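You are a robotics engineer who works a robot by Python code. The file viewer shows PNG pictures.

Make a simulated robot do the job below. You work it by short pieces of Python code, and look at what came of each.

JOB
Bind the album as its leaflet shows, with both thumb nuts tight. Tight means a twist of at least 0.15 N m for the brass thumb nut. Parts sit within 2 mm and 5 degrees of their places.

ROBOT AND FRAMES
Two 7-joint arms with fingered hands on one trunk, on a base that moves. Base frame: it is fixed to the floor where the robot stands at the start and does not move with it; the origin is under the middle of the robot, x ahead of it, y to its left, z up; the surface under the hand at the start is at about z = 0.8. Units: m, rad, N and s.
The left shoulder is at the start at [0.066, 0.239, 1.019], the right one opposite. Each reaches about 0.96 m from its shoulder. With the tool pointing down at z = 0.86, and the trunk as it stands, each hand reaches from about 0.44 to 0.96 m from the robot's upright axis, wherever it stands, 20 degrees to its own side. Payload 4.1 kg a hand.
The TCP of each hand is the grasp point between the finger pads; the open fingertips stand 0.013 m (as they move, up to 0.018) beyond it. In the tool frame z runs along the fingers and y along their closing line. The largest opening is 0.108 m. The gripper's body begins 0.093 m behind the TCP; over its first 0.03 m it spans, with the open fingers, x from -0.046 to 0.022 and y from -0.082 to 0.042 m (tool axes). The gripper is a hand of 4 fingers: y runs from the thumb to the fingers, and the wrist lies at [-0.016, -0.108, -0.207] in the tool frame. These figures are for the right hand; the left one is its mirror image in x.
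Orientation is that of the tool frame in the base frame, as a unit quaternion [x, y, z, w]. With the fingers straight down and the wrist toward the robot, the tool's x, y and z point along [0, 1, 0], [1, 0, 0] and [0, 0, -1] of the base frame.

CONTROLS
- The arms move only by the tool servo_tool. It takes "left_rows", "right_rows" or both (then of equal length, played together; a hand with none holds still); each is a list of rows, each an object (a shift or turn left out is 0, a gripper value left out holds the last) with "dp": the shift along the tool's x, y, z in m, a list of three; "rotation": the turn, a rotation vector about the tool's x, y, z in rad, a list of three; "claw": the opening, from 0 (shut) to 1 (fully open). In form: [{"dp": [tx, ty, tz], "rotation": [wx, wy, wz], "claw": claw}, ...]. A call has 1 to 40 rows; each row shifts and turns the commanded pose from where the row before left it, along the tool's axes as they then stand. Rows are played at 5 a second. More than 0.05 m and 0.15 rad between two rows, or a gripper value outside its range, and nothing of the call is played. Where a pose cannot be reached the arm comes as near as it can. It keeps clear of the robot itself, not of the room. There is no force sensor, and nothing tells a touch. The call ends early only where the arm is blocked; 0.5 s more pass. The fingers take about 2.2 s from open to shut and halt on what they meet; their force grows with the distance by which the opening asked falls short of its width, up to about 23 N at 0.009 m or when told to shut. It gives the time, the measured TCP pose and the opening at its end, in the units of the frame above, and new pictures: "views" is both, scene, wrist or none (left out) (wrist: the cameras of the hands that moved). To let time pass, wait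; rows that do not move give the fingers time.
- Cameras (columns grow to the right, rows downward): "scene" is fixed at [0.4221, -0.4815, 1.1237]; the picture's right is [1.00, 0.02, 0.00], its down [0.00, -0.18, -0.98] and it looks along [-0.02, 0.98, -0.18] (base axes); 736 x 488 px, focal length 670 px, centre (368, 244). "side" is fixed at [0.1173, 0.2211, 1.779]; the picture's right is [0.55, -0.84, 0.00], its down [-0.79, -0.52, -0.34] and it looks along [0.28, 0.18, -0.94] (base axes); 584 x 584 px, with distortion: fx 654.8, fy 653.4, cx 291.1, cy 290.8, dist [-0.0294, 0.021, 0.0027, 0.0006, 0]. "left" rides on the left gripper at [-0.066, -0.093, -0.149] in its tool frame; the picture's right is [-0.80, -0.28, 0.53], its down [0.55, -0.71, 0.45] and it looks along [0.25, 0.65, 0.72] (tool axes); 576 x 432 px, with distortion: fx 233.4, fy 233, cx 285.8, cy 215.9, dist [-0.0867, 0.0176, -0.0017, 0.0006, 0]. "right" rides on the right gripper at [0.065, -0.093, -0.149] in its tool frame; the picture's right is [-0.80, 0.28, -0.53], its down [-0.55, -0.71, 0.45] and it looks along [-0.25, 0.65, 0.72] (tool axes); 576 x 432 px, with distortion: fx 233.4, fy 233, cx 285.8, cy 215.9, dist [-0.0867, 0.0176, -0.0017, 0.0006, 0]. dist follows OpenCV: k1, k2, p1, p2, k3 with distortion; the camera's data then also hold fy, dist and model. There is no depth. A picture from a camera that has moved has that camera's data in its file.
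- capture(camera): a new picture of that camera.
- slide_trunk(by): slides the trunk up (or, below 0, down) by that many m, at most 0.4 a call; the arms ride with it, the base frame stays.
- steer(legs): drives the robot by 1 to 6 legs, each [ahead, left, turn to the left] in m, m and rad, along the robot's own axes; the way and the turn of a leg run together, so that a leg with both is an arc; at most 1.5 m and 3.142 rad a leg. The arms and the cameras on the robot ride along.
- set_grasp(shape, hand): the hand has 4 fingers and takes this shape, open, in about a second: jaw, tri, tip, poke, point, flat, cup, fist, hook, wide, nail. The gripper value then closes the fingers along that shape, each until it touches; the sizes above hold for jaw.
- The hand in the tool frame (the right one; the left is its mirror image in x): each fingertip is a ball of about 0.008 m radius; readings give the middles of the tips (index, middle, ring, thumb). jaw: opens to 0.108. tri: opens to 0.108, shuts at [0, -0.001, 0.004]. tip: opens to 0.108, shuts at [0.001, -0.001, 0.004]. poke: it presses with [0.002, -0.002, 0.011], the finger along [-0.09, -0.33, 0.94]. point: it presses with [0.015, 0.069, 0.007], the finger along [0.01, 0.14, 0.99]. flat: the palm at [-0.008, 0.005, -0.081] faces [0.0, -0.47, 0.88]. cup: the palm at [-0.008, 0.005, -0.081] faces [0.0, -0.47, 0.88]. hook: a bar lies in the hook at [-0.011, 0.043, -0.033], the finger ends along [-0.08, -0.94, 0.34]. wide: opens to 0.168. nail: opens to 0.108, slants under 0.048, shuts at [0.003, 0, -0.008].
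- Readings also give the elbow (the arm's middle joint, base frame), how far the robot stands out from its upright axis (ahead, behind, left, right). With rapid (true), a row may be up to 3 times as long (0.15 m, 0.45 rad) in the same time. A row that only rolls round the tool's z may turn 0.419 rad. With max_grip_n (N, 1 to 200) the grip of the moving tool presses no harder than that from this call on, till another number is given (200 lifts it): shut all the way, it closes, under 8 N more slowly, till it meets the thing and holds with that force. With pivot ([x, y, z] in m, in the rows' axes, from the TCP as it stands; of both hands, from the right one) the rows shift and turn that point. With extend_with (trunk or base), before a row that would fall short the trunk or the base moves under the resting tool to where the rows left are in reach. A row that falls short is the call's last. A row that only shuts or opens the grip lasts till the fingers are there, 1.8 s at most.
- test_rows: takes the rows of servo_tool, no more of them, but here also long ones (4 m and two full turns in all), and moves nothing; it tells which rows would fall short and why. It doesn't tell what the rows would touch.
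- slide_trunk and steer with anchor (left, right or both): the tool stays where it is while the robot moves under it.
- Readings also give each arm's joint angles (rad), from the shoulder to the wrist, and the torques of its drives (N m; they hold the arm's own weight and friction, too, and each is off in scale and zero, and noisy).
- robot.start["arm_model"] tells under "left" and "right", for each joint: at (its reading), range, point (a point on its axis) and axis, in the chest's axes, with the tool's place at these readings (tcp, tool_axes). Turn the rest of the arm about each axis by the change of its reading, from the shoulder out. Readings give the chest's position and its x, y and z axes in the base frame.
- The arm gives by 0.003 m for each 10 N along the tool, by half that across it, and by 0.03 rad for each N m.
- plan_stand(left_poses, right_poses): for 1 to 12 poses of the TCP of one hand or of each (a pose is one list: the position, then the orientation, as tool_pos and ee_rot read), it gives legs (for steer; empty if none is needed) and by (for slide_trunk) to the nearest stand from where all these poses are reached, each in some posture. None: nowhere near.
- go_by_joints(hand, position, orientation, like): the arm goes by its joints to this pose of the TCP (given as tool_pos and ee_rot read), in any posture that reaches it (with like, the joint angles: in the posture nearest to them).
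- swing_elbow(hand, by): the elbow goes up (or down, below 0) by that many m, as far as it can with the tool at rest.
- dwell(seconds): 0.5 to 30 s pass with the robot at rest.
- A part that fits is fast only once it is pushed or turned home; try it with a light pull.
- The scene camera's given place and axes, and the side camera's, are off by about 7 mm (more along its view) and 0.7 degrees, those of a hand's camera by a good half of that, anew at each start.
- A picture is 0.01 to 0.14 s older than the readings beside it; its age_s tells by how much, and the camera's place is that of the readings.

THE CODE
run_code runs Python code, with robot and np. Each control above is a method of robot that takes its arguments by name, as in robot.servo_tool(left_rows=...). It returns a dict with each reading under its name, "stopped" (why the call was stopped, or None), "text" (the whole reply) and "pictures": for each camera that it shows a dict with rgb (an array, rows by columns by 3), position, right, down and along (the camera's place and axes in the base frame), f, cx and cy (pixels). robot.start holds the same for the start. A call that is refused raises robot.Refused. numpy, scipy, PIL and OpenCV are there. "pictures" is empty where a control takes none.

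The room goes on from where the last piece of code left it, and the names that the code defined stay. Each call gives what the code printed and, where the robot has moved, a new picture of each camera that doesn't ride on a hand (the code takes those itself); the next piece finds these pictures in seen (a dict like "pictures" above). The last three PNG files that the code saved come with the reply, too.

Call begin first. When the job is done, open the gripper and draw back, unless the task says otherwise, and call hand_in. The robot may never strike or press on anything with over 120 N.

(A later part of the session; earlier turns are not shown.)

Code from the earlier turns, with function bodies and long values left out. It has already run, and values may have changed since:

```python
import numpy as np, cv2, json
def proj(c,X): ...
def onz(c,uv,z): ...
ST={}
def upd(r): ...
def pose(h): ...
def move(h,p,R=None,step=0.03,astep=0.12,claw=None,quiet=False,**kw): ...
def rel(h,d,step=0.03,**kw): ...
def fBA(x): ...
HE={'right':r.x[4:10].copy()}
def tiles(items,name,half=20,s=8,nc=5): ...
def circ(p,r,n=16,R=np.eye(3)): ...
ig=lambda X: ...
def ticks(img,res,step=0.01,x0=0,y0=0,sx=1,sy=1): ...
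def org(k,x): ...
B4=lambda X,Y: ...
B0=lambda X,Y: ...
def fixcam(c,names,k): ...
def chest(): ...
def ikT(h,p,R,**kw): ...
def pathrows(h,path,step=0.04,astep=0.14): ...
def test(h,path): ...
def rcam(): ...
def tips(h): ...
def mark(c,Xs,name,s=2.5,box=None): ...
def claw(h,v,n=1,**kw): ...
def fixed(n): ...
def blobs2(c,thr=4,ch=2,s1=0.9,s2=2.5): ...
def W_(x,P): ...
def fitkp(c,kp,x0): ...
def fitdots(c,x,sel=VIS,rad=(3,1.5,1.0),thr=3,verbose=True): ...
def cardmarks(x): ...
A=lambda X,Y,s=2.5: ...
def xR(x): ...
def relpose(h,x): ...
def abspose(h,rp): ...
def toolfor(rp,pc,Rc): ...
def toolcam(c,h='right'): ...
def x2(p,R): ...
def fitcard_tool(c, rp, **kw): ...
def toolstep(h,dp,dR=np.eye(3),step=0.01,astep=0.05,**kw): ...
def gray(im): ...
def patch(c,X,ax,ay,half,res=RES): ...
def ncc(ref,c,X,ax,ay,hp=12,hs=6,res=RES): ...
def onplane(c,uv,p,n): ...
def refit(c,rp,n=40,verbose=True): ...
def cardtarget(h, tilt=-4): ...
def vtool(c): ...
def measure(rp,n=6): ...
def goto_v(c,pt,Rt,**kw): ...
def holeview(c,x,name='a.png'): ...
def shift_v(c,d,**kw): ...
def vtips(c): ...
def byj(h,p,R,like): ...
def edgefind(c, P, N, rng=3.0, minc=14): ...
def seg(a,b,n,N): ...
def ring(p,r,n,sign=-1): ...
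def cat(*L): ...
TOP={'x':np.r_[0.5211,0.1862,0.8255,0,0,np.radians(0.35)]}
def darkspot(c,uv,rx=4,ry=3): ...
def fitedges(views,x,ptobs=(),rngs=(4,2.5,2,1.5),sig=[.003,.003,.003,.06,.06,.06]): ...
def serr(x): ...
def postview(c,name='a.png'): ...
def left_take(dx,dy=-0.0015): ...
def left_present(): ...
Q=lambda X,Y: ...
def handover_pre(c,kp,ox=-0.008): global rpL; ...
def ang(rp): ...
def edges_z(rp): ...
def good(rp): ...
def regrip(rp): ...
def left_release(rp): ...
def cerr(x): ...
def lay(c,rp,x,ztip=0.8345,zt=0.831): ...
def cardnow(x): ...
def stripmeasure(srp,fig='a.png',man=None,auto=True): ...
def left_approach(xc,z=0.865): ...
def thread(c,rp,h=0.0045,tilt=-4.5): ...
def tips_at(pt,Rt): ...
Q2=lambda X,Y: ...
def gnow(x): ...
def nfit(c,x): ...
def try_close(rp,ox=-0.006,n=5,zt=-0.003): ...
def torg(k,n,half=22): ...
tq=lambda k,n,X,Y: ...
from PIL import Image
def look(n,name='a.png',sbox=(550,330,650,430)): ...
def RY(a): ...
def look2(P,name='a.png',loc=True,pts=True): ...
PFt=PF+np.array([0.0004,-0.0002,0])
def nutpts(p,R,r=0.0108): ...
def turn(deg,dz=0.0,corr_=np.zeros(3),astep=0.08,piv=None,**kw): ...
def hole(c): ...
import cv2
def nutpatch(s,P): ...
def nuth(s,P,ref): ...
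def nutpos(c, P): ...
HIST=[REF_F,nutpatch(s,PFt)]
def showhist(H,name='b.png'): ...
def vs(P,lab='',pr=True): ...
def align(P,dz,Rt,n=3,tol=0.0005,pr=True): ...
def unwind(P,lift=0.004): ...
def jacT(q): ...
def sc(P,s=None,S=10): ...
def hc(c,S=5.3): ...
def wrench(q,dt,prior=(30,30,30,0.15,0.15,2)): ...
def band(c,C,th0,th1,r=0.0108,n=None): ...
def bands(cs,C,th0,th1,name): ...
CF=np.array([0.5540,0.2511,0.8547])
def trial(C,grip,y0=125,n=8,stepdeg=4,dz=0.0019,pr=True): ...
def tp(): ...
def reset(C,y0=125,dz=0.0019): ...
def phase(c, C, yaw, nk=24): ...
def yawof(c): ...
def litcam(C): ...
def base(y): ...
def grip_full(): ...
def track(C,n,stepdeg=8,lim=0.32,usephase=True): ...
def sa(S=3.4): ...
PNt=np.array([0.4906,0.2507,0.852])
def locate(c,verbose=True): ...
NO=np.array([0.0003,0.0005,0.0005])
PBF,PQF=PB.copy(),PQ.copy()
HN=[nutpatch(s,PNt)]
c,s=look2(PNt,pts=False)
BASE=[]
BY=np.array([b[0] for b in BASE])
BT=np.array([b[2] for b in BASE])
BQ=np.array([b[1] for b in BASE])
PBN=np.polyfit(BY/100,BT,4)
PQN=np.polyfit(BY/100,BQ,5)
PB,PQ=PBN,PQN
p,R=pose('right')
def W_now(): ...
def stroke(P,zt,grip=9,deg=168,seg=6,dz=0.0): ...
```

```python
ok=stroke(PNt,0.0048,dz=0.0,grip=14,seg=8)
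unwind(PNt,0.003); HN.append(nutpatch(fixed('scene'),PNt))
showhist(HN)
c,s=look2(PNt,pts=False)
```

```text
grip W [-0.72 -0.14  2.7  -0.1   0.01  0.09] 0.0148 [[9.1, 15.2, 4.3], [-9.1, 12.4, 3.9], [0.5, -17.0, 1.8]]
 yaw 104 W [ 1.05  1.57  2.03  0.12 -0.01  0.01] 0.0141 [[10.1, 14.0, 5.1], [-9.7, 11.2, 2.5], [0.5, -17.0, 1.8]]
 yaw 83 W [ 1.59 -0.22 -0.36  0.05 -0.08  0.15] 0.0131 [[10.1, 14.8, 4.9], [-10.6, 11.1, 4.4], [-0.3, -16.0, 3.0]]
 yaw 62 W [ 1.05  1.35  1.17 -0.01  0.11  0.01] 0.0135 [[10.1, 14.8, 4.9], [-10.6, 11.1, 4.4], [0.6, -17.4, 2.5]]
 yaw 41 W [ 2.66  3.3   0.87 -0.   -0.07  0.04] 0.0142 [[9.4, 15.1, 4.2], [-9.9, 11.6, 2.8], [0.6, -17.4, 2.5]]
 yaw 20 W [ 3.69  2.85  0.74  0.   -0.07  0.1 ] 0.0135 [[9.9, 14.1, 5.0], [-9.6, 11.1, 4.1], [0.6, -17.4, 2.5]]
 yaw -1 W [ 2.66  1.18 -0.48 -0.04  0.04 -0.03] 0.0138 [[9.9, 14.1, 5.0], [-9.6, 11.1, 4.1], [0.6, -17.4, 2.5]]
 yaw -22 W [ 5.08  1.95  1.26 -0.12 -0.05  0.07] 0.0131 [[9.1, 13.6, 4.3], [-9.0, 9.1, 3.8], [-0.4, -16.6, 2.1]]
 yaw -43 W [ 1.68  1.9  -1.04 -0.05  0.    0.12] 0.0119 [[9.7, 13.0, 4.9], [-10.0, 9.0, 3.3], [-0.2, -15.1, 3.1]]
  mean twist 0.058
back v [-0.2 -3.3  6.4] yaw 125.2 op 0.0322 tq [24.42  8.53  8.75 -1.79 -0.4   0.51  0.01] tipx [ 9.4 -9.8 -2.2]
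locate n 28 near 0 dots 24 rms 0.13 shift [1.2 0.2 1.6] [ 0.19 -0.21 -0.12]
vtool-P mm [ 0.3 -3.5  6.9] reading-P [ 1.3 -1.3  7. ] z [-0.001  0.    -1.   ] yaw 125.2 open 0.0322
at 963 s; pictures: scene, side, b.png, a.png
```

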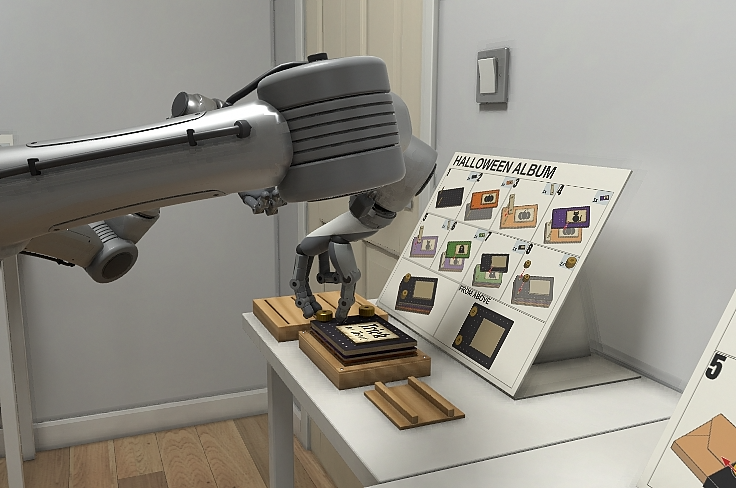

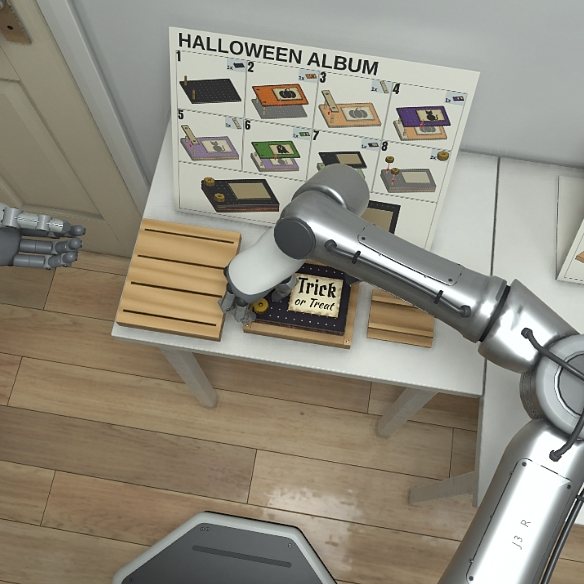

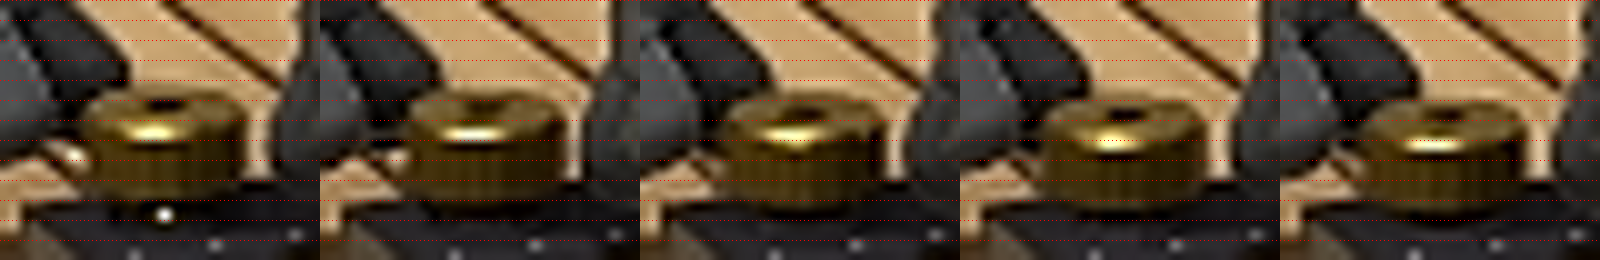

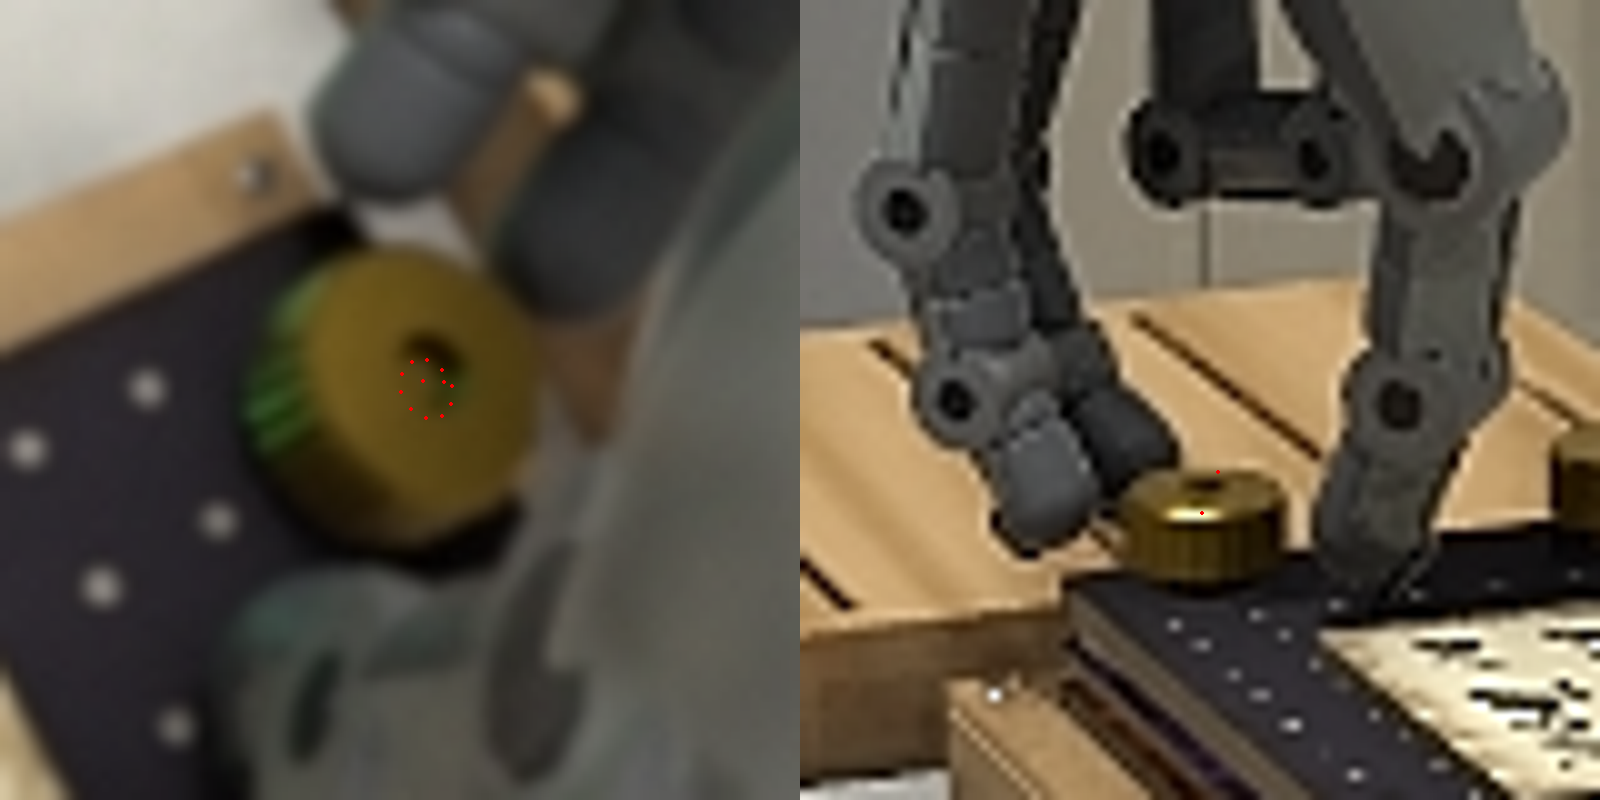

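```python
CN=np.array([0.4903,0.2506,0.8547])
def track(C,n,stepdeg=8,lim=0.32,opmin=0.0105,lit=50,gain=0.00012):
    ph0=litcam(C)[1][0];out=[];M=[];w=np.zeros(6)
    for k in range(n):
        cr=-np.r_[np.clip(w[:2],-5,5),0]*gain
        r=turn(stepdeg,0.0,cr,astep=0.145)
        y,w=W_now();M.append(w[5])
        if y>lit: c,ph=litcam(C)
        else: c=locate(rcam(),False);ph=phase(c,C,yawof(c))
        p,R=vtool(c)
        d=-(ph[0]-ph0-0.17*stepdeg); d=(d+3)%15-3; ph0=ph[0]
        print('yaw %.0f nut %.1f (amp %.3f) v'%(y,d,ph[1]),((p+R@NO-C)*1e3).round(1),'op',ST['right_opening'],'W',w.round(2),tp())
        out.append(c)
        if r.get('stopped') or (len(M)>2 and np.median(M[-3:])>lim) or ST['right_opening']<opmin: break
    print('mean twist',np.round(np.mean(M),3),'last4',np.round(np.mean(M[-4:]),3))
    return out
reset(CN,dz=0.0023)
grip_full()
vs(CN,'grip')
K5=track(CN,16)
```

```text
grip v [0.5 1.3 2.1] yaw 124.8 op 0.0093 tq [23.43  9.2   8.56 -2.2  -0.59  0.05 -0.04] tipx [12.1 -8.6 -0.7]
yaw 117 nut 7.3 (amp 0.052) v [0.6 1.2 2.3] op 0.0089 W [ 0.73 -0.06  1.02 -0.05 -0.05  0.03] [[12.1, 12.0, 5.6], [-8.6, 11.4, 4.6], [-0.7, -17.4, 3.3]]
mean twist 0.033 last4 0.033
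at 972 s; pictures: scene, side
```

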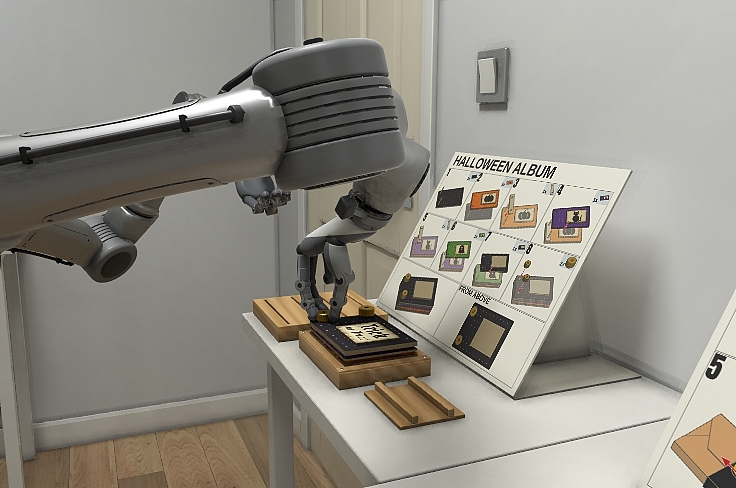

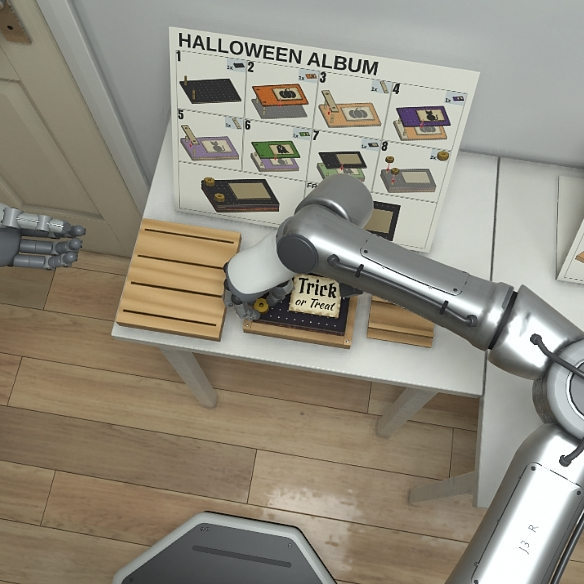

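```python
def spread():
    t=np.array(ST['right_fingertips']); return (t[0,1]+t[1,1])/2-t[3,1]
def track(C,n,stepdeg=8,lim=0.32,spmin=0.0255,lit=50,gain=0.00012):
    ph0=litcam(C)[1][0];out=[];M=[];w=np.zeros(6)
    for k in range(n):
        cr=-np.r_[np.clip(w[:2],-5,5),0]*gain
        r=turn(stepdeg,0.0,cr,astep=0.145)
        y,w=W_now();M.append(w[5])
        if y>lit: c,ph=litcam(C)
        else: c=locate(rcam(),False);ph=phase(c,C,yawof(c))
        p,R=vtool(c)
        d=-(ph[0]-ph0-0.17*stepdeg); d=(d+3)%15-3; ph0=ph[0]
        print('yaw %.0f nut %.1f (amp %.3f) v'%(y,d,ph[1]),((p+R@NO-C)*1e3).round(1),'sp %.1f'%(spread()*1e3),'W',w.round(2),tp())
        out.append(c)
        if r.get('stopped') or (len(M)>2 and np.median(M[-3:])>lim) or spread()<spmin: break
    print('mean twist',np.round(np.mean(M),3),'last4',np.round(np.mean(M[-4:]),3))
    return out
K5=track(CN,16)
Image.fromarray(sa(7)).save('a.png')
```

```text
yaw 109 nut -0.9 (amp 0.047) v [0.2 0.7 2.3] sp 29.8 W [-0.91  0.    0.6   0.14 -0.04 -0.06] [[9.3, 13.4, 4.6], [-8.6, 11.4, 4.6], [-0.7, -17.4, 3.3]]
yaw 101 nut 8.3 (amp 0.038) v [0.4 0.7 2.2] sp 29.8 W [ 0.52 -0.76 -1.69  0.12 -0.06  0.05] [[9.3, 13.4, 4.6], [-8.6, 11.4, 4.6], [-0.7, -17.4, 3.3]]
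yaw 93 nut 8.7 (amp 0.033) v [0.4 0.6 2.2] sp 29.8 W [ 1.12 -2.   -2.5   0.08 -0.14  0.12] [[9.3, 13.4, 4.6], [-8.6, 11.4, 4.6], [-0.7, -17.4, 3.3]]
yaw 85 nut 8.4 (amp 0.031) v [0.5 0.3 2.1] sp 29.8 W [-0.41 -1.11 -1.45  0.03 -0.11  0.13] [[9.3, 13.4, 4.6], [-10.1, 11.3, 4.0], [-0.7, -17.4, 3.3]]
yaw 77 nut 8.9 (amp 0.027) v [0.8 0.5 1.7] sp 29.6 W [-0.17  0.51 -0.42  0.01 -0.08  0.15] [[9.3, 13.4, 4.6], [-9.1, 11.0, 3.7], [-0.7, -17.4, 3.3]]
yaw 69 nut 9.0 (amp 0.021) v [1.2 0.4 1.8] sp 29.6 W [-1.6  -1.63 -1.2  -0.08  0.08  0.02] [[9.3, 13.4, 4.6], [-9.1, 11.0, 3.7], [-0.7, -17.4, 3.3]]
yaw 61 nut 8.1 (amp 0.016) v [1.8 0.2 1.6] sp 28.6 W [ 1.13  1.51  0.24 -0.04  0.07  0.08] [[11.5, 11.3, 4.6], [-9.1, 11.0, 3.7], [-0.7, -17.4, 3.3]]
yaw 53 nut 6.8 (amp 0.013) v [ 1.6 -0.   1.6] sp 28.4 W [ 2.22  0.82 -1.28 -0.04  0.1   0.02] [[12.0, 11.1, 3.3], [-9.1, 11.0, 3.7], [-0.7, -17.4, 3.3]]
yaw 45 nut -1.0 (amp 0.010) v [1.4 0.7 1.4] sp 28.9 W [-0.14 -2.06 -2.22 -0.01 -0.03  0.07] [[8.2, 12.3, 4.6], [-10.1, 10.7, 3.9], [-0.7, -17.4, 3.3]]
yaw 37 nut -2.2 (amp 0.007) v [1.7 0.3 1.5] sp 28.9 W [ 1.58 -0.64 -0.93  0.06 -0.    0.08] [[8.2, 12.3, 4.6], [-10.1, 10.7, 3.9], [-0.7, -17.4, 3.3]]
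yaw 29 nut 9.2 (amp 0.009) v [1.7 0.3 1.7] sp 28.9 W [ 2.16  0.18 -0.4   0.06 -0.01  0.07] [[8.2, 12.3, 4.6], [-10.1, 10.7, 3.9], [-0.7, -17.4, 3.3]]
yaw 21 nut 5.6 (amp 0.011) v [ 1.7 -0.5  1.9] sp 27.9 W [ 3.55  0.22  0.55  0.04 -0.06  0.17] [[11.1, 10.8, 4.9], [-8.8, 10.1, 3.7], [-0.7, -17.4, 3.3]]
yaw 13 nut 6.7 (amp 0.014) v [ 1.8 -1.1  1.7] sp 27.5 W [ 5.    1.88  1.54  0.07 -0.06  0.11] [[13.0, 10.2, 4.5], [-8.8, 10.1, 3.7], [-0.7, -17.4, 3.3]]
yaw 5 nut 3.4 (amp 0.014) v [1.5 0.4 2. ] sp 28.6 W [ 0.38 -0.41  0.48  0.   -0.06  0.14] [[7.9, 11.5, 5.6], [-9.7, 11.0, 4.3], [-0.7, -17.4, 3.3]]
yaw -3 nut 5.5 (amp 0.011) v [ 1.2 -0.6  2. ] sp 28.1 W [ 2.56  0.22  1.84 -0.02 -0.06  0.09] [[10.7, 10.7, 5.0], [-9.3, 10.8, 4.0], [-0.7, -17.4, 3.3]]
yaw -11 nut 7.5 (amp 0.012) v [ 1.2 -0.7  2.1] sp 28.9 W [ 1.51 -1.16  0.76  0.   -0.1   0.19] [[10.7, 10.7, 5.0], [-8.8, 12.2, 5.9], [-0.7, -17.4, 3.3]]
mean twist 0.09 last4 0.134
at 989 s; pictures: scene, side, a.png
```

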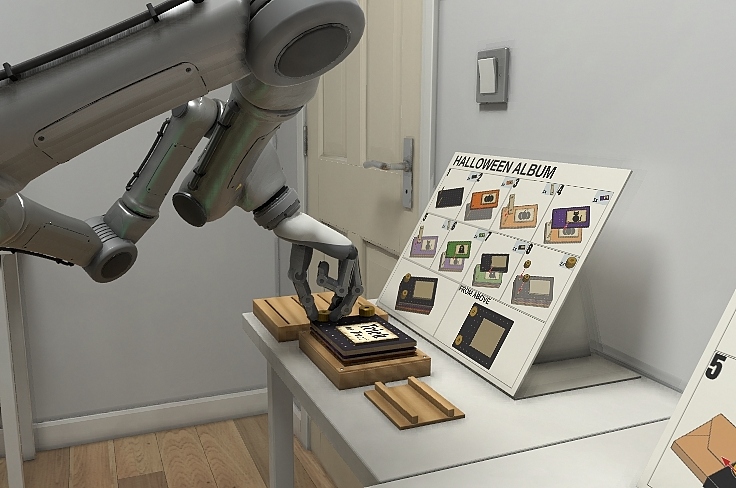

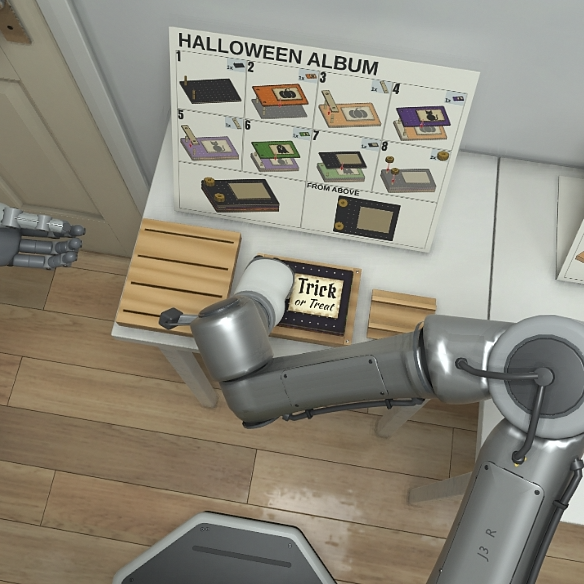

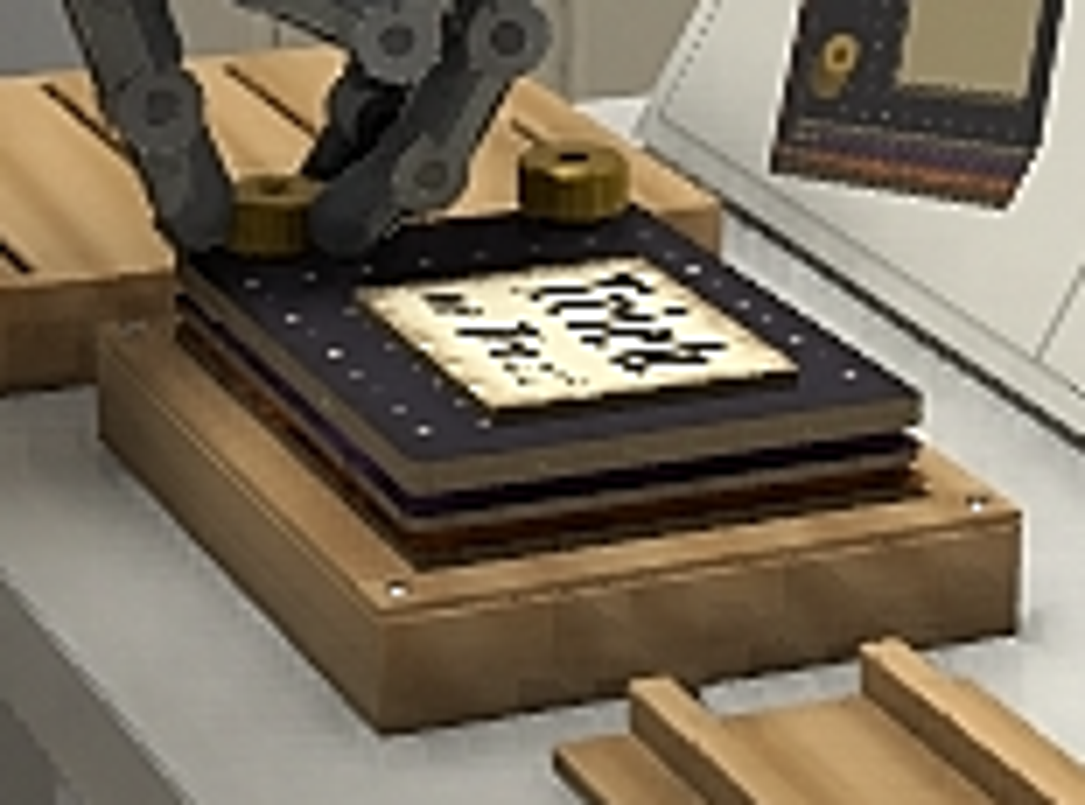

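```python
reset(CN,dz=0.004)
HN.append(nutpatch(fixed('scene'),PNt))
move('right',CN+[0,0,0.035],RY(125),step=0.01,quiet=True)
move('right',[0.51,0.235,0.90],RY(115),quiet=True)
s=fixed('scene'); SREF=s
showhist([HN[-2],HN[-1],nutpatch(s,PNt),HIST[-1],nutpatch(s,PFt)])
def corners(s=None):
    s=s or fixed('scene');out=[]
    for (u,v) in ((412,343),(346,352)):
        up=lambda im,h: cv2.resize(im[v-h:v+h,u-h:u+h].astype(np.float32),None,fx=8,fy=8,interpolation=cv2.INTER_CUBIC)
        t=up(SREF['rgb'],7);a=up(s['rgb'],13);m=cv2.matchTemplate(a,t,cv2.TM_CCOEFF_NORMED);j,i=np.unravel_index(np.argmax(m),m.shape)
        out.append((round((i-48)/8*1.25,1),round(-(j-48)/8*1.25,1)))
    return out
print(corners()); print(HE.keys())
c=locate(rcam());Image.fromarray(c['rgb']).resize((1152,864),Image.LANCZOS).save('r.png')
```

```text
[(np.float64(0.0), np.float64(0.0)), (np.float64(0.0), np.float64(0.0))]
dict_keys(['right', 'scene', 'side'])
locate n 48 near 0 dots 28 rms 0.08 shift [ 3.5 -0.1 -0.1] [ 0.51 -0.32 -0.25]
at 999 s; pictures: scene, side, b.png, r.png
```

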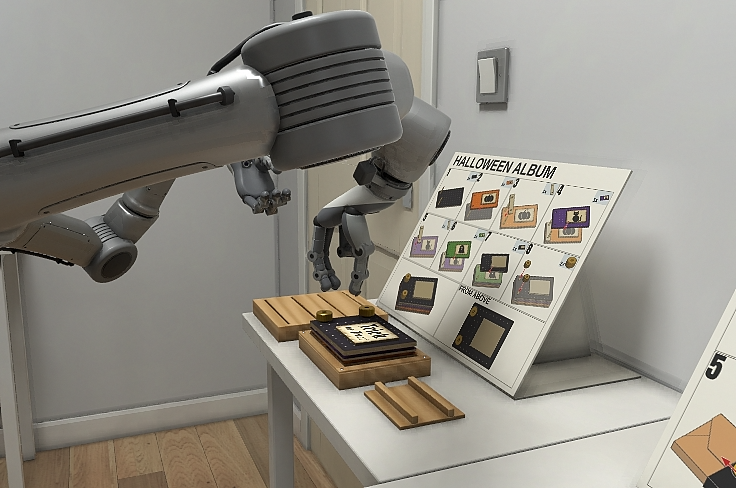

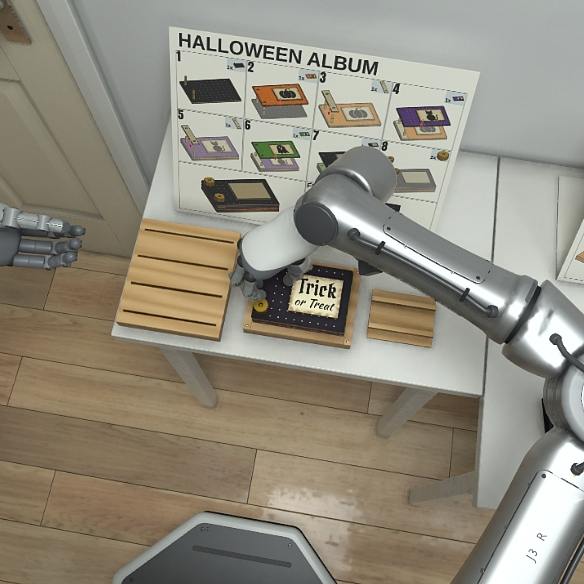

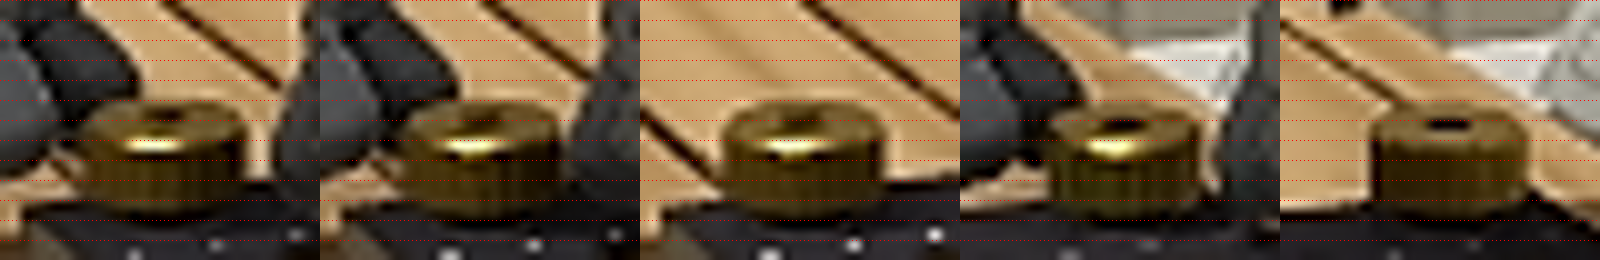

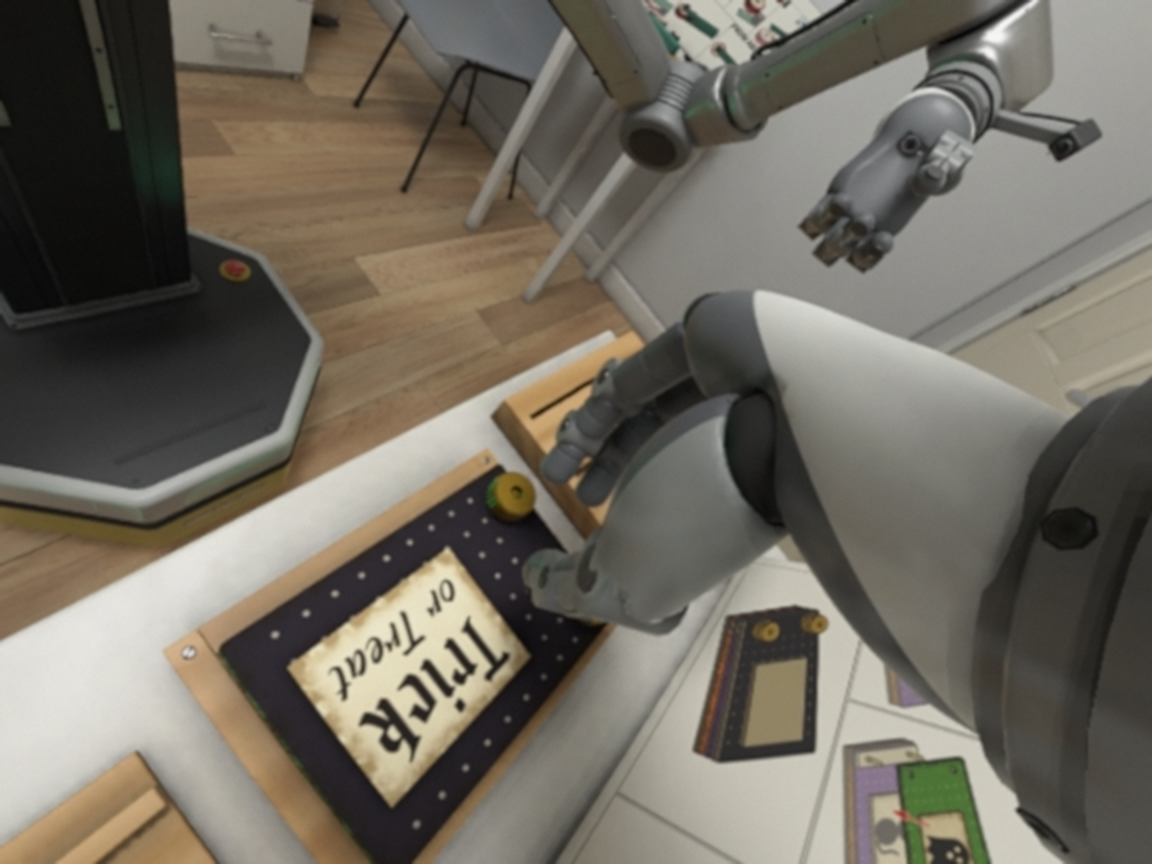

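```python
def refit():
    move('right',[0.54,0.215,0.905],RY(15),quiet=True)
    t=TOP['x'];TOP['x']=None
    c,x=cardnow(t.copy()); print(x.round(4))
    x[3:5]=0;x[2]=0.8413;TOP['x']=x
    return c
c=refit()
it=[(c,proj(c,[C])[0],proj(c,np.vstack([circ(C,0.011,16),C]))) for C in (CN,CF)]
tiles(it,'a.png',half=20,s=12,nc=2)
```

```text
card offset mm [-0.2  0.7 18. ] yaw -0.53 thumb [0.5188 0.2074 0.9005]
[ 0.5217  0.1873  0.841  -0.0091  0.0015 -0.0034]
at 1003 s; pictures: scene, side, a.png
```

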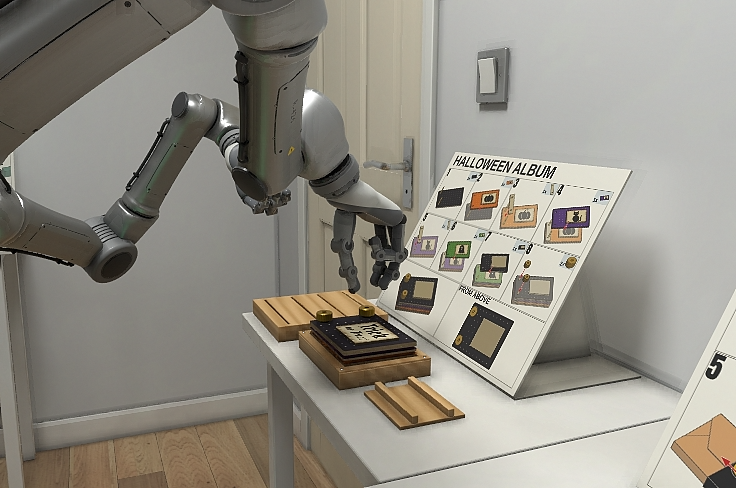

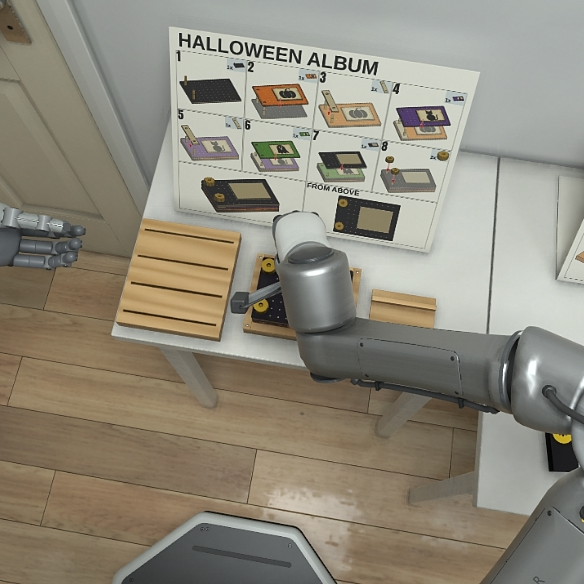

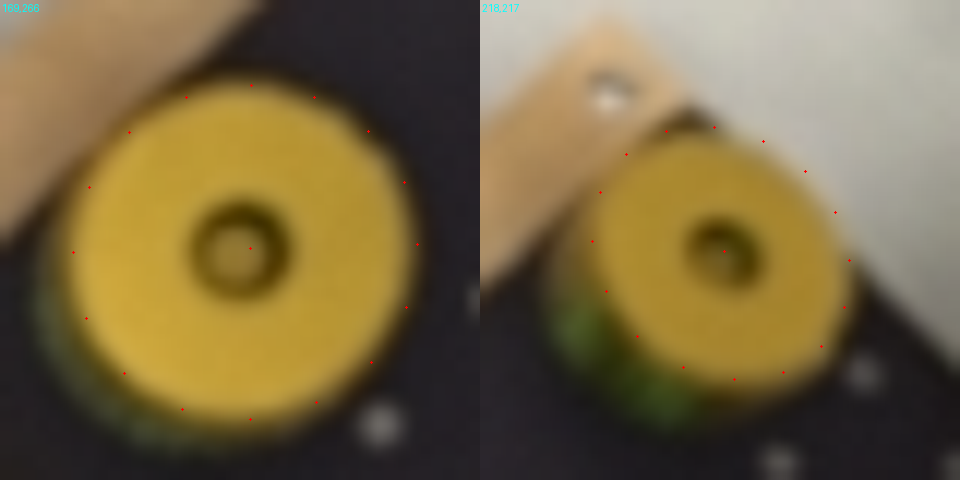

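```python
CN=np.array(onz(c,np.array([169+241/12-0.5,266+250/12-0.5]),0.8547)).reshape(-1)
CF=np.array(onz(c,np.array([218+(724-480)/12-0.5,217+256/12-0.5]),0.8545)).reshape(-1)
print(CN,CF)
def track(C,n,stepdeg=6,lim=0.32,spmin=0.0255,lit=50,gain=0.00012,Fd=(0,0)):
    ph0=litcam(C)[1][0];out=[];M=[];w=W_now()[1];tot=0
    for k in range(n):
        cr=-np.r_[np.clip(w[:2]-np.array(Fd),-5,5),0]*gain
        r=turn(stepdeg,0.0,cr,astep=0.145)
        y,w=W_now();M.append(w[5])
        if y>lit: c,ph=litcam(C)
        else: c=locate(rcam(),False);ph=phase(c,C,yawof(c))
        p,R=vtool(c);co=corners()
        d=-(ph[0]-ph0-0.17*stepdeg); d=(d+4)%15-4; ph0=ph[0];tot+=d
        print('yaw %.0f nut %.1f (%.3f) v'%(y,d,ph[1]),((p+R@NO-C)*1e3).round(1),'sp %.1f'%(spread()*1e3),'W',w.round(2),np.array(tp())[:,:2].ravel(),'corn',np.array(co).ravel())
        out.append(c)
        if r.get('stopped') or (len(M)>2 and np.median(M[-3:])>lim) or spread()<spmin or max(co[0][1],co[1][1])>1.8: print('halt');break
    print('nut total %.0f'%tot,'mean twist',np.round(np.mean(M),3),'last4',np.round(np.mean(M[-4:]),3))
    return out
np.set_printoptions(linewidth=200)
PB,PQ=PBF,PQF
move('right',CF+[0,0,0.04],RY(60),quiet=True)
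move('right',CF+[0,0,0.03],RY(125),quiet=True)
claw('right',0.26,3)
align(CF,0.014,RY(125),n=2,pr=False)
align(CF,0.0021,RY(125),n=3,tol=0.0004)
grip_full()
vs(CF,'grip'); print(W_now()[1].round(2))
K6=track(CF,10,Fd=(7,0),gain=0.00015)
```

```text
[0.4898 0.251  0.8547] [0.5538 0.2508 0.8545]
  err [ -0.1   0.1 -11.2] tilt [-0.16  0.06 -0.22]
  err [-0.3 -0.2 -0.4] tilt [ 0.35 -0.2  -0.25]
grip v [ 0.3 -0.1  2.2] yaw 125.3 op 0.012 tq [25.71 10.88  8.36 -2.15 -0.58 -0.01  0.03] tipx [  9.  -10.4   0.2]
[ 0.58 -2.95 -1.22  0.07 -0.02  0.2 ]
yaw 119 nut 2.4 (0.053) v [0.1 0.3 2. ] sp 29.6 W [ 2.46 -2.24  0.4   0.02 -0.04  0.35] [  9.   14.7  -8.9  13.3   0.5 -15.6] corn [0. 0. 0. 0.]
yaw 113 nut 0.7 (0.055) v [-0.4  0.5  2.1] sp 29.4 W [ 4.05 -1.39 -0.84 -0.07 -0.04  0.34] [  9.2  13.5  -9.6  14.1   0.5 -15.6] corn [0. 0. 0. 0.]
yaw 107 nut -1.1 (0.060) v [-2.  -0.1  2. ] sp 28.6 W [ 0.07 -1.05 -0.37 -0.01 -0.07  0.2 ] [  9.8  11.7  -9.4  14.4   0.5 -15.6] corn [0. 0. 0. 0.]
halt
nut total 2 mean twist 0.295 last4 0.295
at 1017 s; pictures: scene, side
```

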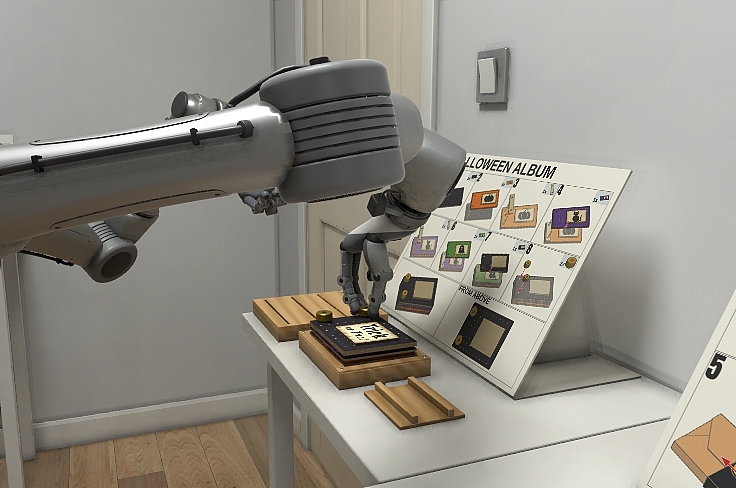

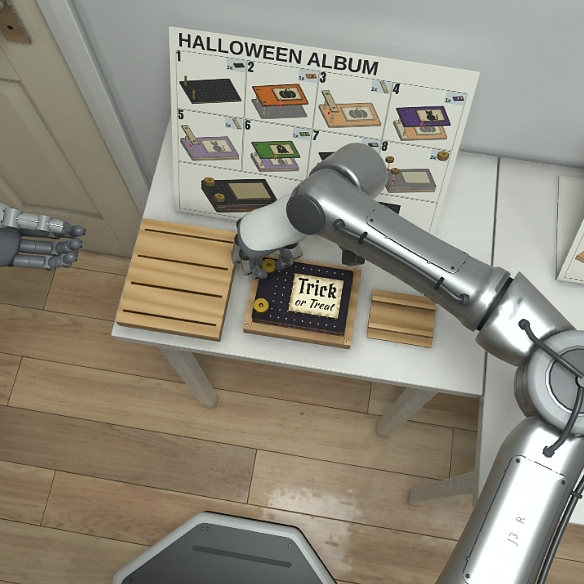

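```python
def avg(n=5):
    T=[]
    for i in range(n):
        upd(robot.dwell(seconds=0.5));T.append(ST['right_joint torques'])
    return np.array(T)
turn(5,0,[0.0005,0,0],astep=0.145)
t0=np.array(ST['right_joint torques']); print(tp())
TL=avg(); print(t0);print(TL)
q=np.array(ST['right_joint angles']); print(q, base(102)[1].round(3))
claw('right',0.26,4)
TU=avg(); print(TU)
print('loaded-unloaded',wrench(q,TL.mean(0)-TU.mean(0))[0].round(2),' first',wrench(q,t0-TU.mean(0))[0].round(2))
y,_=W_now();print('unloaded-base',wrench(q,TU.mean(0)-base(y)[0])[0].round(2))
```

```text
[[10.3, 10.4, 3.4], [-11.4, 16.0, 5.4], [-0.5, -15.3, 3.0]]
[25.39  9.96  9.48 -2.47 -0.85  1.24  0.01]
[[25.4  10.57  9.58 -2.76 -1.01  1.22  0.02]
 [25.31 10.1   9.32 -3.02 -0.96  1.25 -0.01]
 [25.39  9.82  9.27 -3.11 -1.    1.21  0.01]
 [25.42 10.05  9.17 -2.95 -1.01  1.17  0.03]
 [25.51 10.01  9.24 -3.15 -0.99  1.14 -0.01]]
[ 1.672  0.78  -1.452  1.595  2.244 -0.972 -0.806] [ 1.638  0.793 -1.396  1.582  2.27  -1.022 -0.851]
[[24.64  9.18  8.9  -2.26 -0.54  0.59  0.  ]
 [24.91  9.15  8.9  -2.22 -0.52  0.61 -0.02]
 [24.92  9.23  8.9  -2.16 -0.51  0.6  -0.02]
 [24.99  9.22  8.88 -2.18 -0.54  0.62 -0.04]
 [24.53  9.37  8.81 -2.21 -0.52  0.61 -0.01]]
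loaded-unloaded [-2.39  0.23 -0.48  0.01 -0.05  0.18]  first [-1.79  0.88 -0.49  0.01 -0.09  0.17]
unloaded-base [ 0.37 -0.16 -0.13 -0.01  0.01 -0.02]
at 1025 s; pictures: scene, side
```

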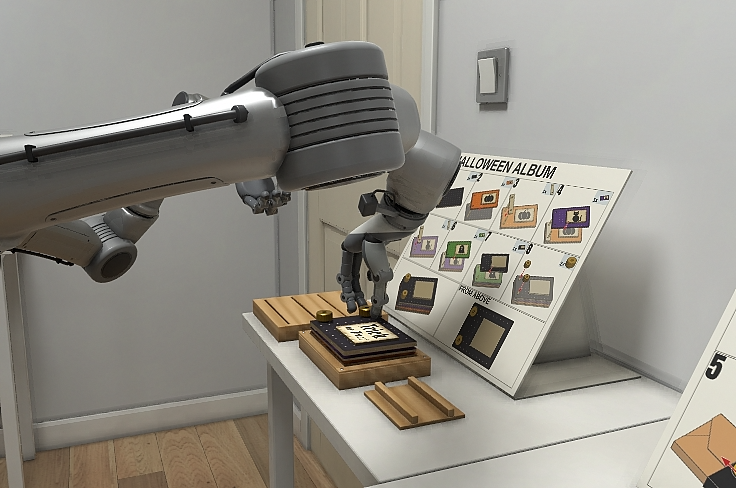

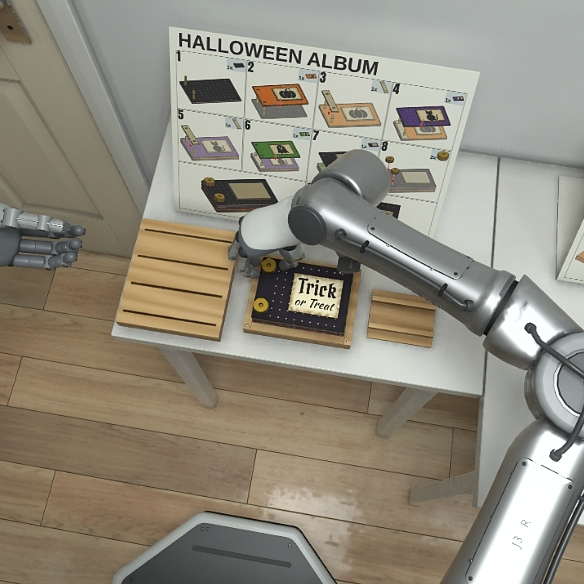

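```python
rel('right',[0,0,0.022],step=0.006)
PB,PQ=PBN,PQN
move('right',CN+[0,0,0.027],RY(125),step=0.015,quiet=True)
align(CN,0.014,RY(125),n=2,pr=False)
def cycle(C,dz=0.0018,n=3,stepdeg=5,y0=125,push=0.0002,off=(0,0)):
    reset(C+RY(y0)@np.array([off[0],off[1],0]),y0=y0,dz=dz)
    c,ph0=litcam(C);p,R=vtool(c)
    grip_full(); y,w=W_now()
    print('phase',ph0,'v',((p+R@NO-C)*1e3).round(1),'| grip W',w.round(2),np.array(tp())[:,:2].ravel())
    for k in range(n):
        turn(stepdeg,0,[push,0,0],astep=0.145);y,w=W_now();c,ph=litcam(C);co=corners();p,R=vtool(c)
        print('   yaw %.0f ph %.1f'%(y,ph[0]),'v',((p+R@NO-C)*1e3).round(1),'W',w.round(2),np.array(tp())[:,:2].ravel(),'corn',np.array(co).ravel())
        if spread()<0.0255 or max(co[0][1],co[1][1])>1.8: print('halt');break
    claw('right',0.26,4)
    return ph0[0]
for i in range(3): cycle(CN)
```

```text
phase (np.float64(6.4), np.float64(0.051)) v [-0.  -0.3  1.2] | grip W [-5.38  2.18  2.39 -0.08 -0.03  0.1 ] [ 11.4   6.8 -11.4   8.6   0.6 -11.1]
   yaw 120 ph 1.2 v [-0.8 -1.2  1.3] W [-3.34  1.06  1.62 -0.01 -0.06  0.11] [  9.2   6.7  -7.9  10.2   0.6 -11.1] corn [0.6 0.2 1.2 0.2]
halt
phase (np.float64(-0.2), np.float64(0.044)) v [0.1 0.4 1.2] | grip W [-2.45  2.27  2.98 -0.03  0.07  0.13] [  9.2  14.6  -9.8  11.7  -0.2 -13.3]
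   yaw 120 ph -7.3 v [0.8 0.  0.9] W [-0.3   0.69  1.22 -0.14  0.04  0.1 ] [  9.2  14.6  -8.9  11.5  -0.2 -13.3] corn [0.2 0.  0.3 0. ]
   yaw 115 ph 6.2 v [0.7 0.4 0.2] W [ 0.42  2.52  1.27 -0.04 -0.03  0.12] [  9.2  14.6  -8.9  11.5  -0.2 -13.3] corn [-0.2  0.2  0.3  0. ]
   yaw 111 ph 0.5 v [0.4 0.  0.6] W [ 0.46  2.54  0.12  0.08 -0.    0.19] [  9.1  13.6  -8.9  11.5  -0.2 -13.3] corn [-0.2  0.2  0.2  0. ]
phase (np.float64(-1.1), np.float64(0.045)) v [0.3 0.5 1.3] | grip W [-0.77  1.94  2.49 -0.14  0.01  0.15] [  8.7  12.5  -9.5  10.    0.4 -14. ]
   yaw 121 ph 1.8 v [0.6 0.6 0.9] W [ 1.74  1.16  1.33 -0.03  0.06  0.08] [  9.6  11.7  -9.5  10.    0.4 -14. ] corn [0.  0.2 0.3 0. ]
halt
at 1061 s; pictures: scene, side
```

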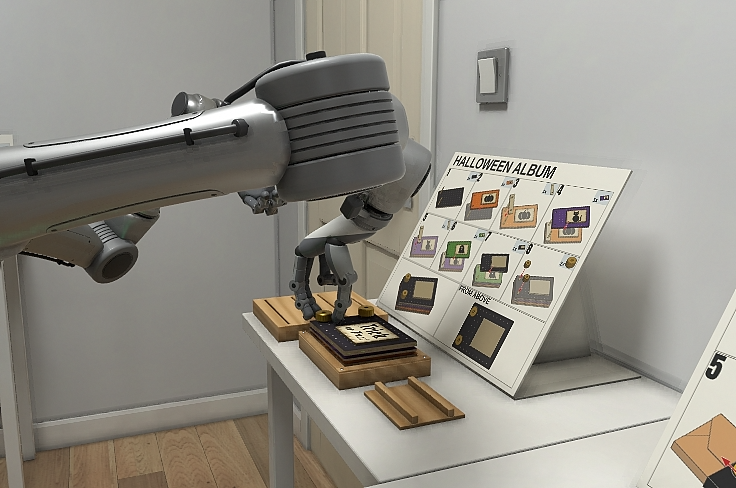

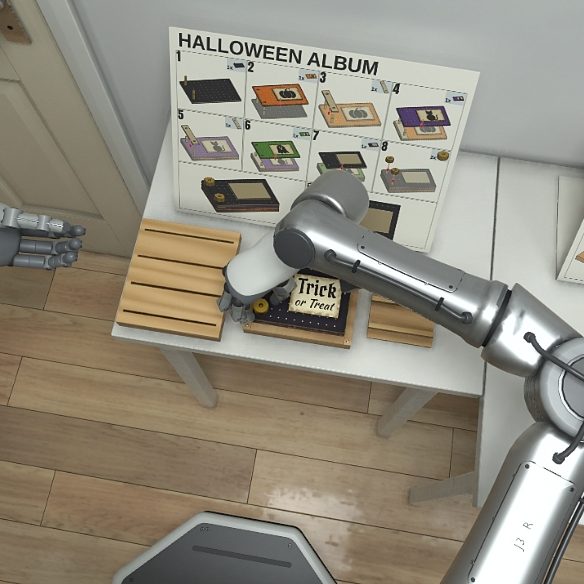

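```python
for i in range(4): cycle(CN,dz=0.0024,n=4,push=0.0003)
```

```text
phase (np.float64(1.4), np.float64(0.054)) v [-0. -0.  2.] | grip W [-2.    0.53  2.22 -0.1  -0.01  0.1 ] [  9.8  13.8  -9.9  13.    0.2 -16.1]
   yaw 121 ph 3.1 v [-0.2  0.1  1.7] W [ 1.86 -0.21  0.73 -0.09 -0.01  0.03] [ 10.5  13.3  -8.2  13.9   0.1 -16.5] corn [ 0.6  0.   1.1 -0.2]
   yaw 116 ph 2.0 v [-0.7 -0.3  1.8] W [ 2.32 -0.5  -0.8  -0.02 -0.07  0.18] [ 10.5  13.3  -8.2  13.9   0.1 -16.5] corn [ 0.3  0.   0.8 -0.2]
   yaw 111 ph 1.9 v [-0.8 -0.5  1.9] W [ 2.22 -0.68 -0.6  -0.02 -0.05  0.13] [ 10.5  13.3  -8.8  14.    0.1 -16.5] corn [ 0.3 -0.2  0.5 -0.2]
   yaw 106 ph -1.2 v [-1.  -0.5  1.8] W [ 3.36 -0.58 -1.3   0.03 -0.06  0.15] [ 10.5  13.3  -8.8  14.    0.1 -16.5] corn [ 0.2  0.   0.5 -0.2]
phase (np.float64(-3.8), np.float64(0.051)) v [-0.2 -0.2  2.3] | grip W [-0.65 -0.66  2.75 -0.05 -0.04  0.11] [  9.1  13.5 -11.1  13.7  -0.1 -16.4]
   yaw 120 ph -2.4 v [-0.7 -0.4  1.8] W [ 0.91 -0.7   1.49 -0.07 -0.04  0.04] [  9.1  13.5 -10.4  14.1  -0.1 -16.4] corn [ 0.3  0.   0.6 -0.2]
   yaw 116 ph -2.4 v [-1.1 -0.4  1.9] W [ 1.36 -1.64  0.2  -0.05 -0.03  0.08] [  9.1  13.1 -10.4  14.1  -0.1 -16.4] corn [ 0.3 -0.2  0.6 -0.2]
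   yaw 111 ph -2.3 v [-0.7 -0.3  1.8] W [ 2.6  -1.59 -0.63  0.04 -0.07  0.14] [  9.1  13.1  -9.1  14.5  -0.1 -16.4] corn [ 0.2  0.   0.5 -0.2]
   yaw 106 ph -2.8 v [-1.5 -0.5  1.8] W [ 2.52 -1.9  -1.09  0.03 -0.07  0.12] [  9.1  11.8  -9.1  14.5  -0.1 -16.4] corn [ 0.2  0.   0.5 -0.2]
phase (np.float64(-4.1), np.float64(0.049)) v [ 0.7 -0.2  1.3] | grip W [ 1.23  2.44  3.16 -0.16  0.08  0.16] [  8.4  15.  -10.9  11.3   0.2 -14.1]
   yaw 121 ph -4.2 v [ 1.2 -0.2  1.4] W [ 3.14  2.79  1.99 -0.1   0.1   0.08] [  8.4  15.  -11.1  11.2   0.2 -14.1] corn [ 0.3  0.2  0.5 -0.2]
   yaw 116 ph -3.9 v [ 0.3 -0.6  1.6] W [ 3.9   1.13  1.18  0.01  0.09 -0.08] [  8.9  15.1 -11.5  12.3   0.2 -14.1] corn [ 0.3 -0.2  0.6 -0.3]
   yaw 111 ph -3.7 v [-0.1 -0.8  1.7] W [ 3.54 -0.34 -0.38  0.03 -0.02  0.18] [  8.9  15.1 -11.5  12.3   0.2 -14.1] corn [ 0.3 -0.2  0.6 -0.3]
   yaw 106 ph -3.8 v [ 0.  -0.5  1.8] W [5.34 0.97 0.38 0.08 0.04 0.04] [  8.9  15.1  -9.1  12.9   0.2 -14.1] corn [ 0.2  0.   0.6 -0.3]
phase (np.float64(-5.4), np.float64(0.049)) v [0.1 0.2 1.8] | grip W [-2.24  0.43  1.77 -0.06 -0.01  0.09] [  9.8  13.3  -9.8  13.7   0.2 -17.5]
   yaw 120 ph -4.4 v [-0.5 -0.   1.9] W [ 0.07 -0.88  1.42 -0.08 -0.05  0.02] [  9.8  13.3  -9.7  13.1   0.2 -17.5] corn [ 0.3 -0.2  0.6 -0.2]
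   yaw 116 ph -4.1 v [-1.3 -0.2  2.2] W [ 0.94 -0.77  0.18 -0.02 -0.07  0.05] [  9.   13.2  -9.7  13.8   0.6 -15.8] corn [ 0.3 -0.2  0.6 -0.2]
   yaw 110 ph -4.1 v [-1.9  0.1  1.9] W [ 0.15  1.42  0.82 -0.04 -0.02  0.05] [  9.3  12.8 -10.4  13.1   0.6 -15.8] corn [ 0.3 -0.2  0.5 -0.2]
   yaw 106 ph -3.8 v [-2.4 -0.1  2. ] W [ 0.91 -1.94 -0.72  0.07 -0.13  0.21] [  9.3  12.8  -9.9  14.4  -0.2 -16.7] corn [ 0.3 -0.2  0.5 -0.2]
at 1109 s; pictures: scene, side
```

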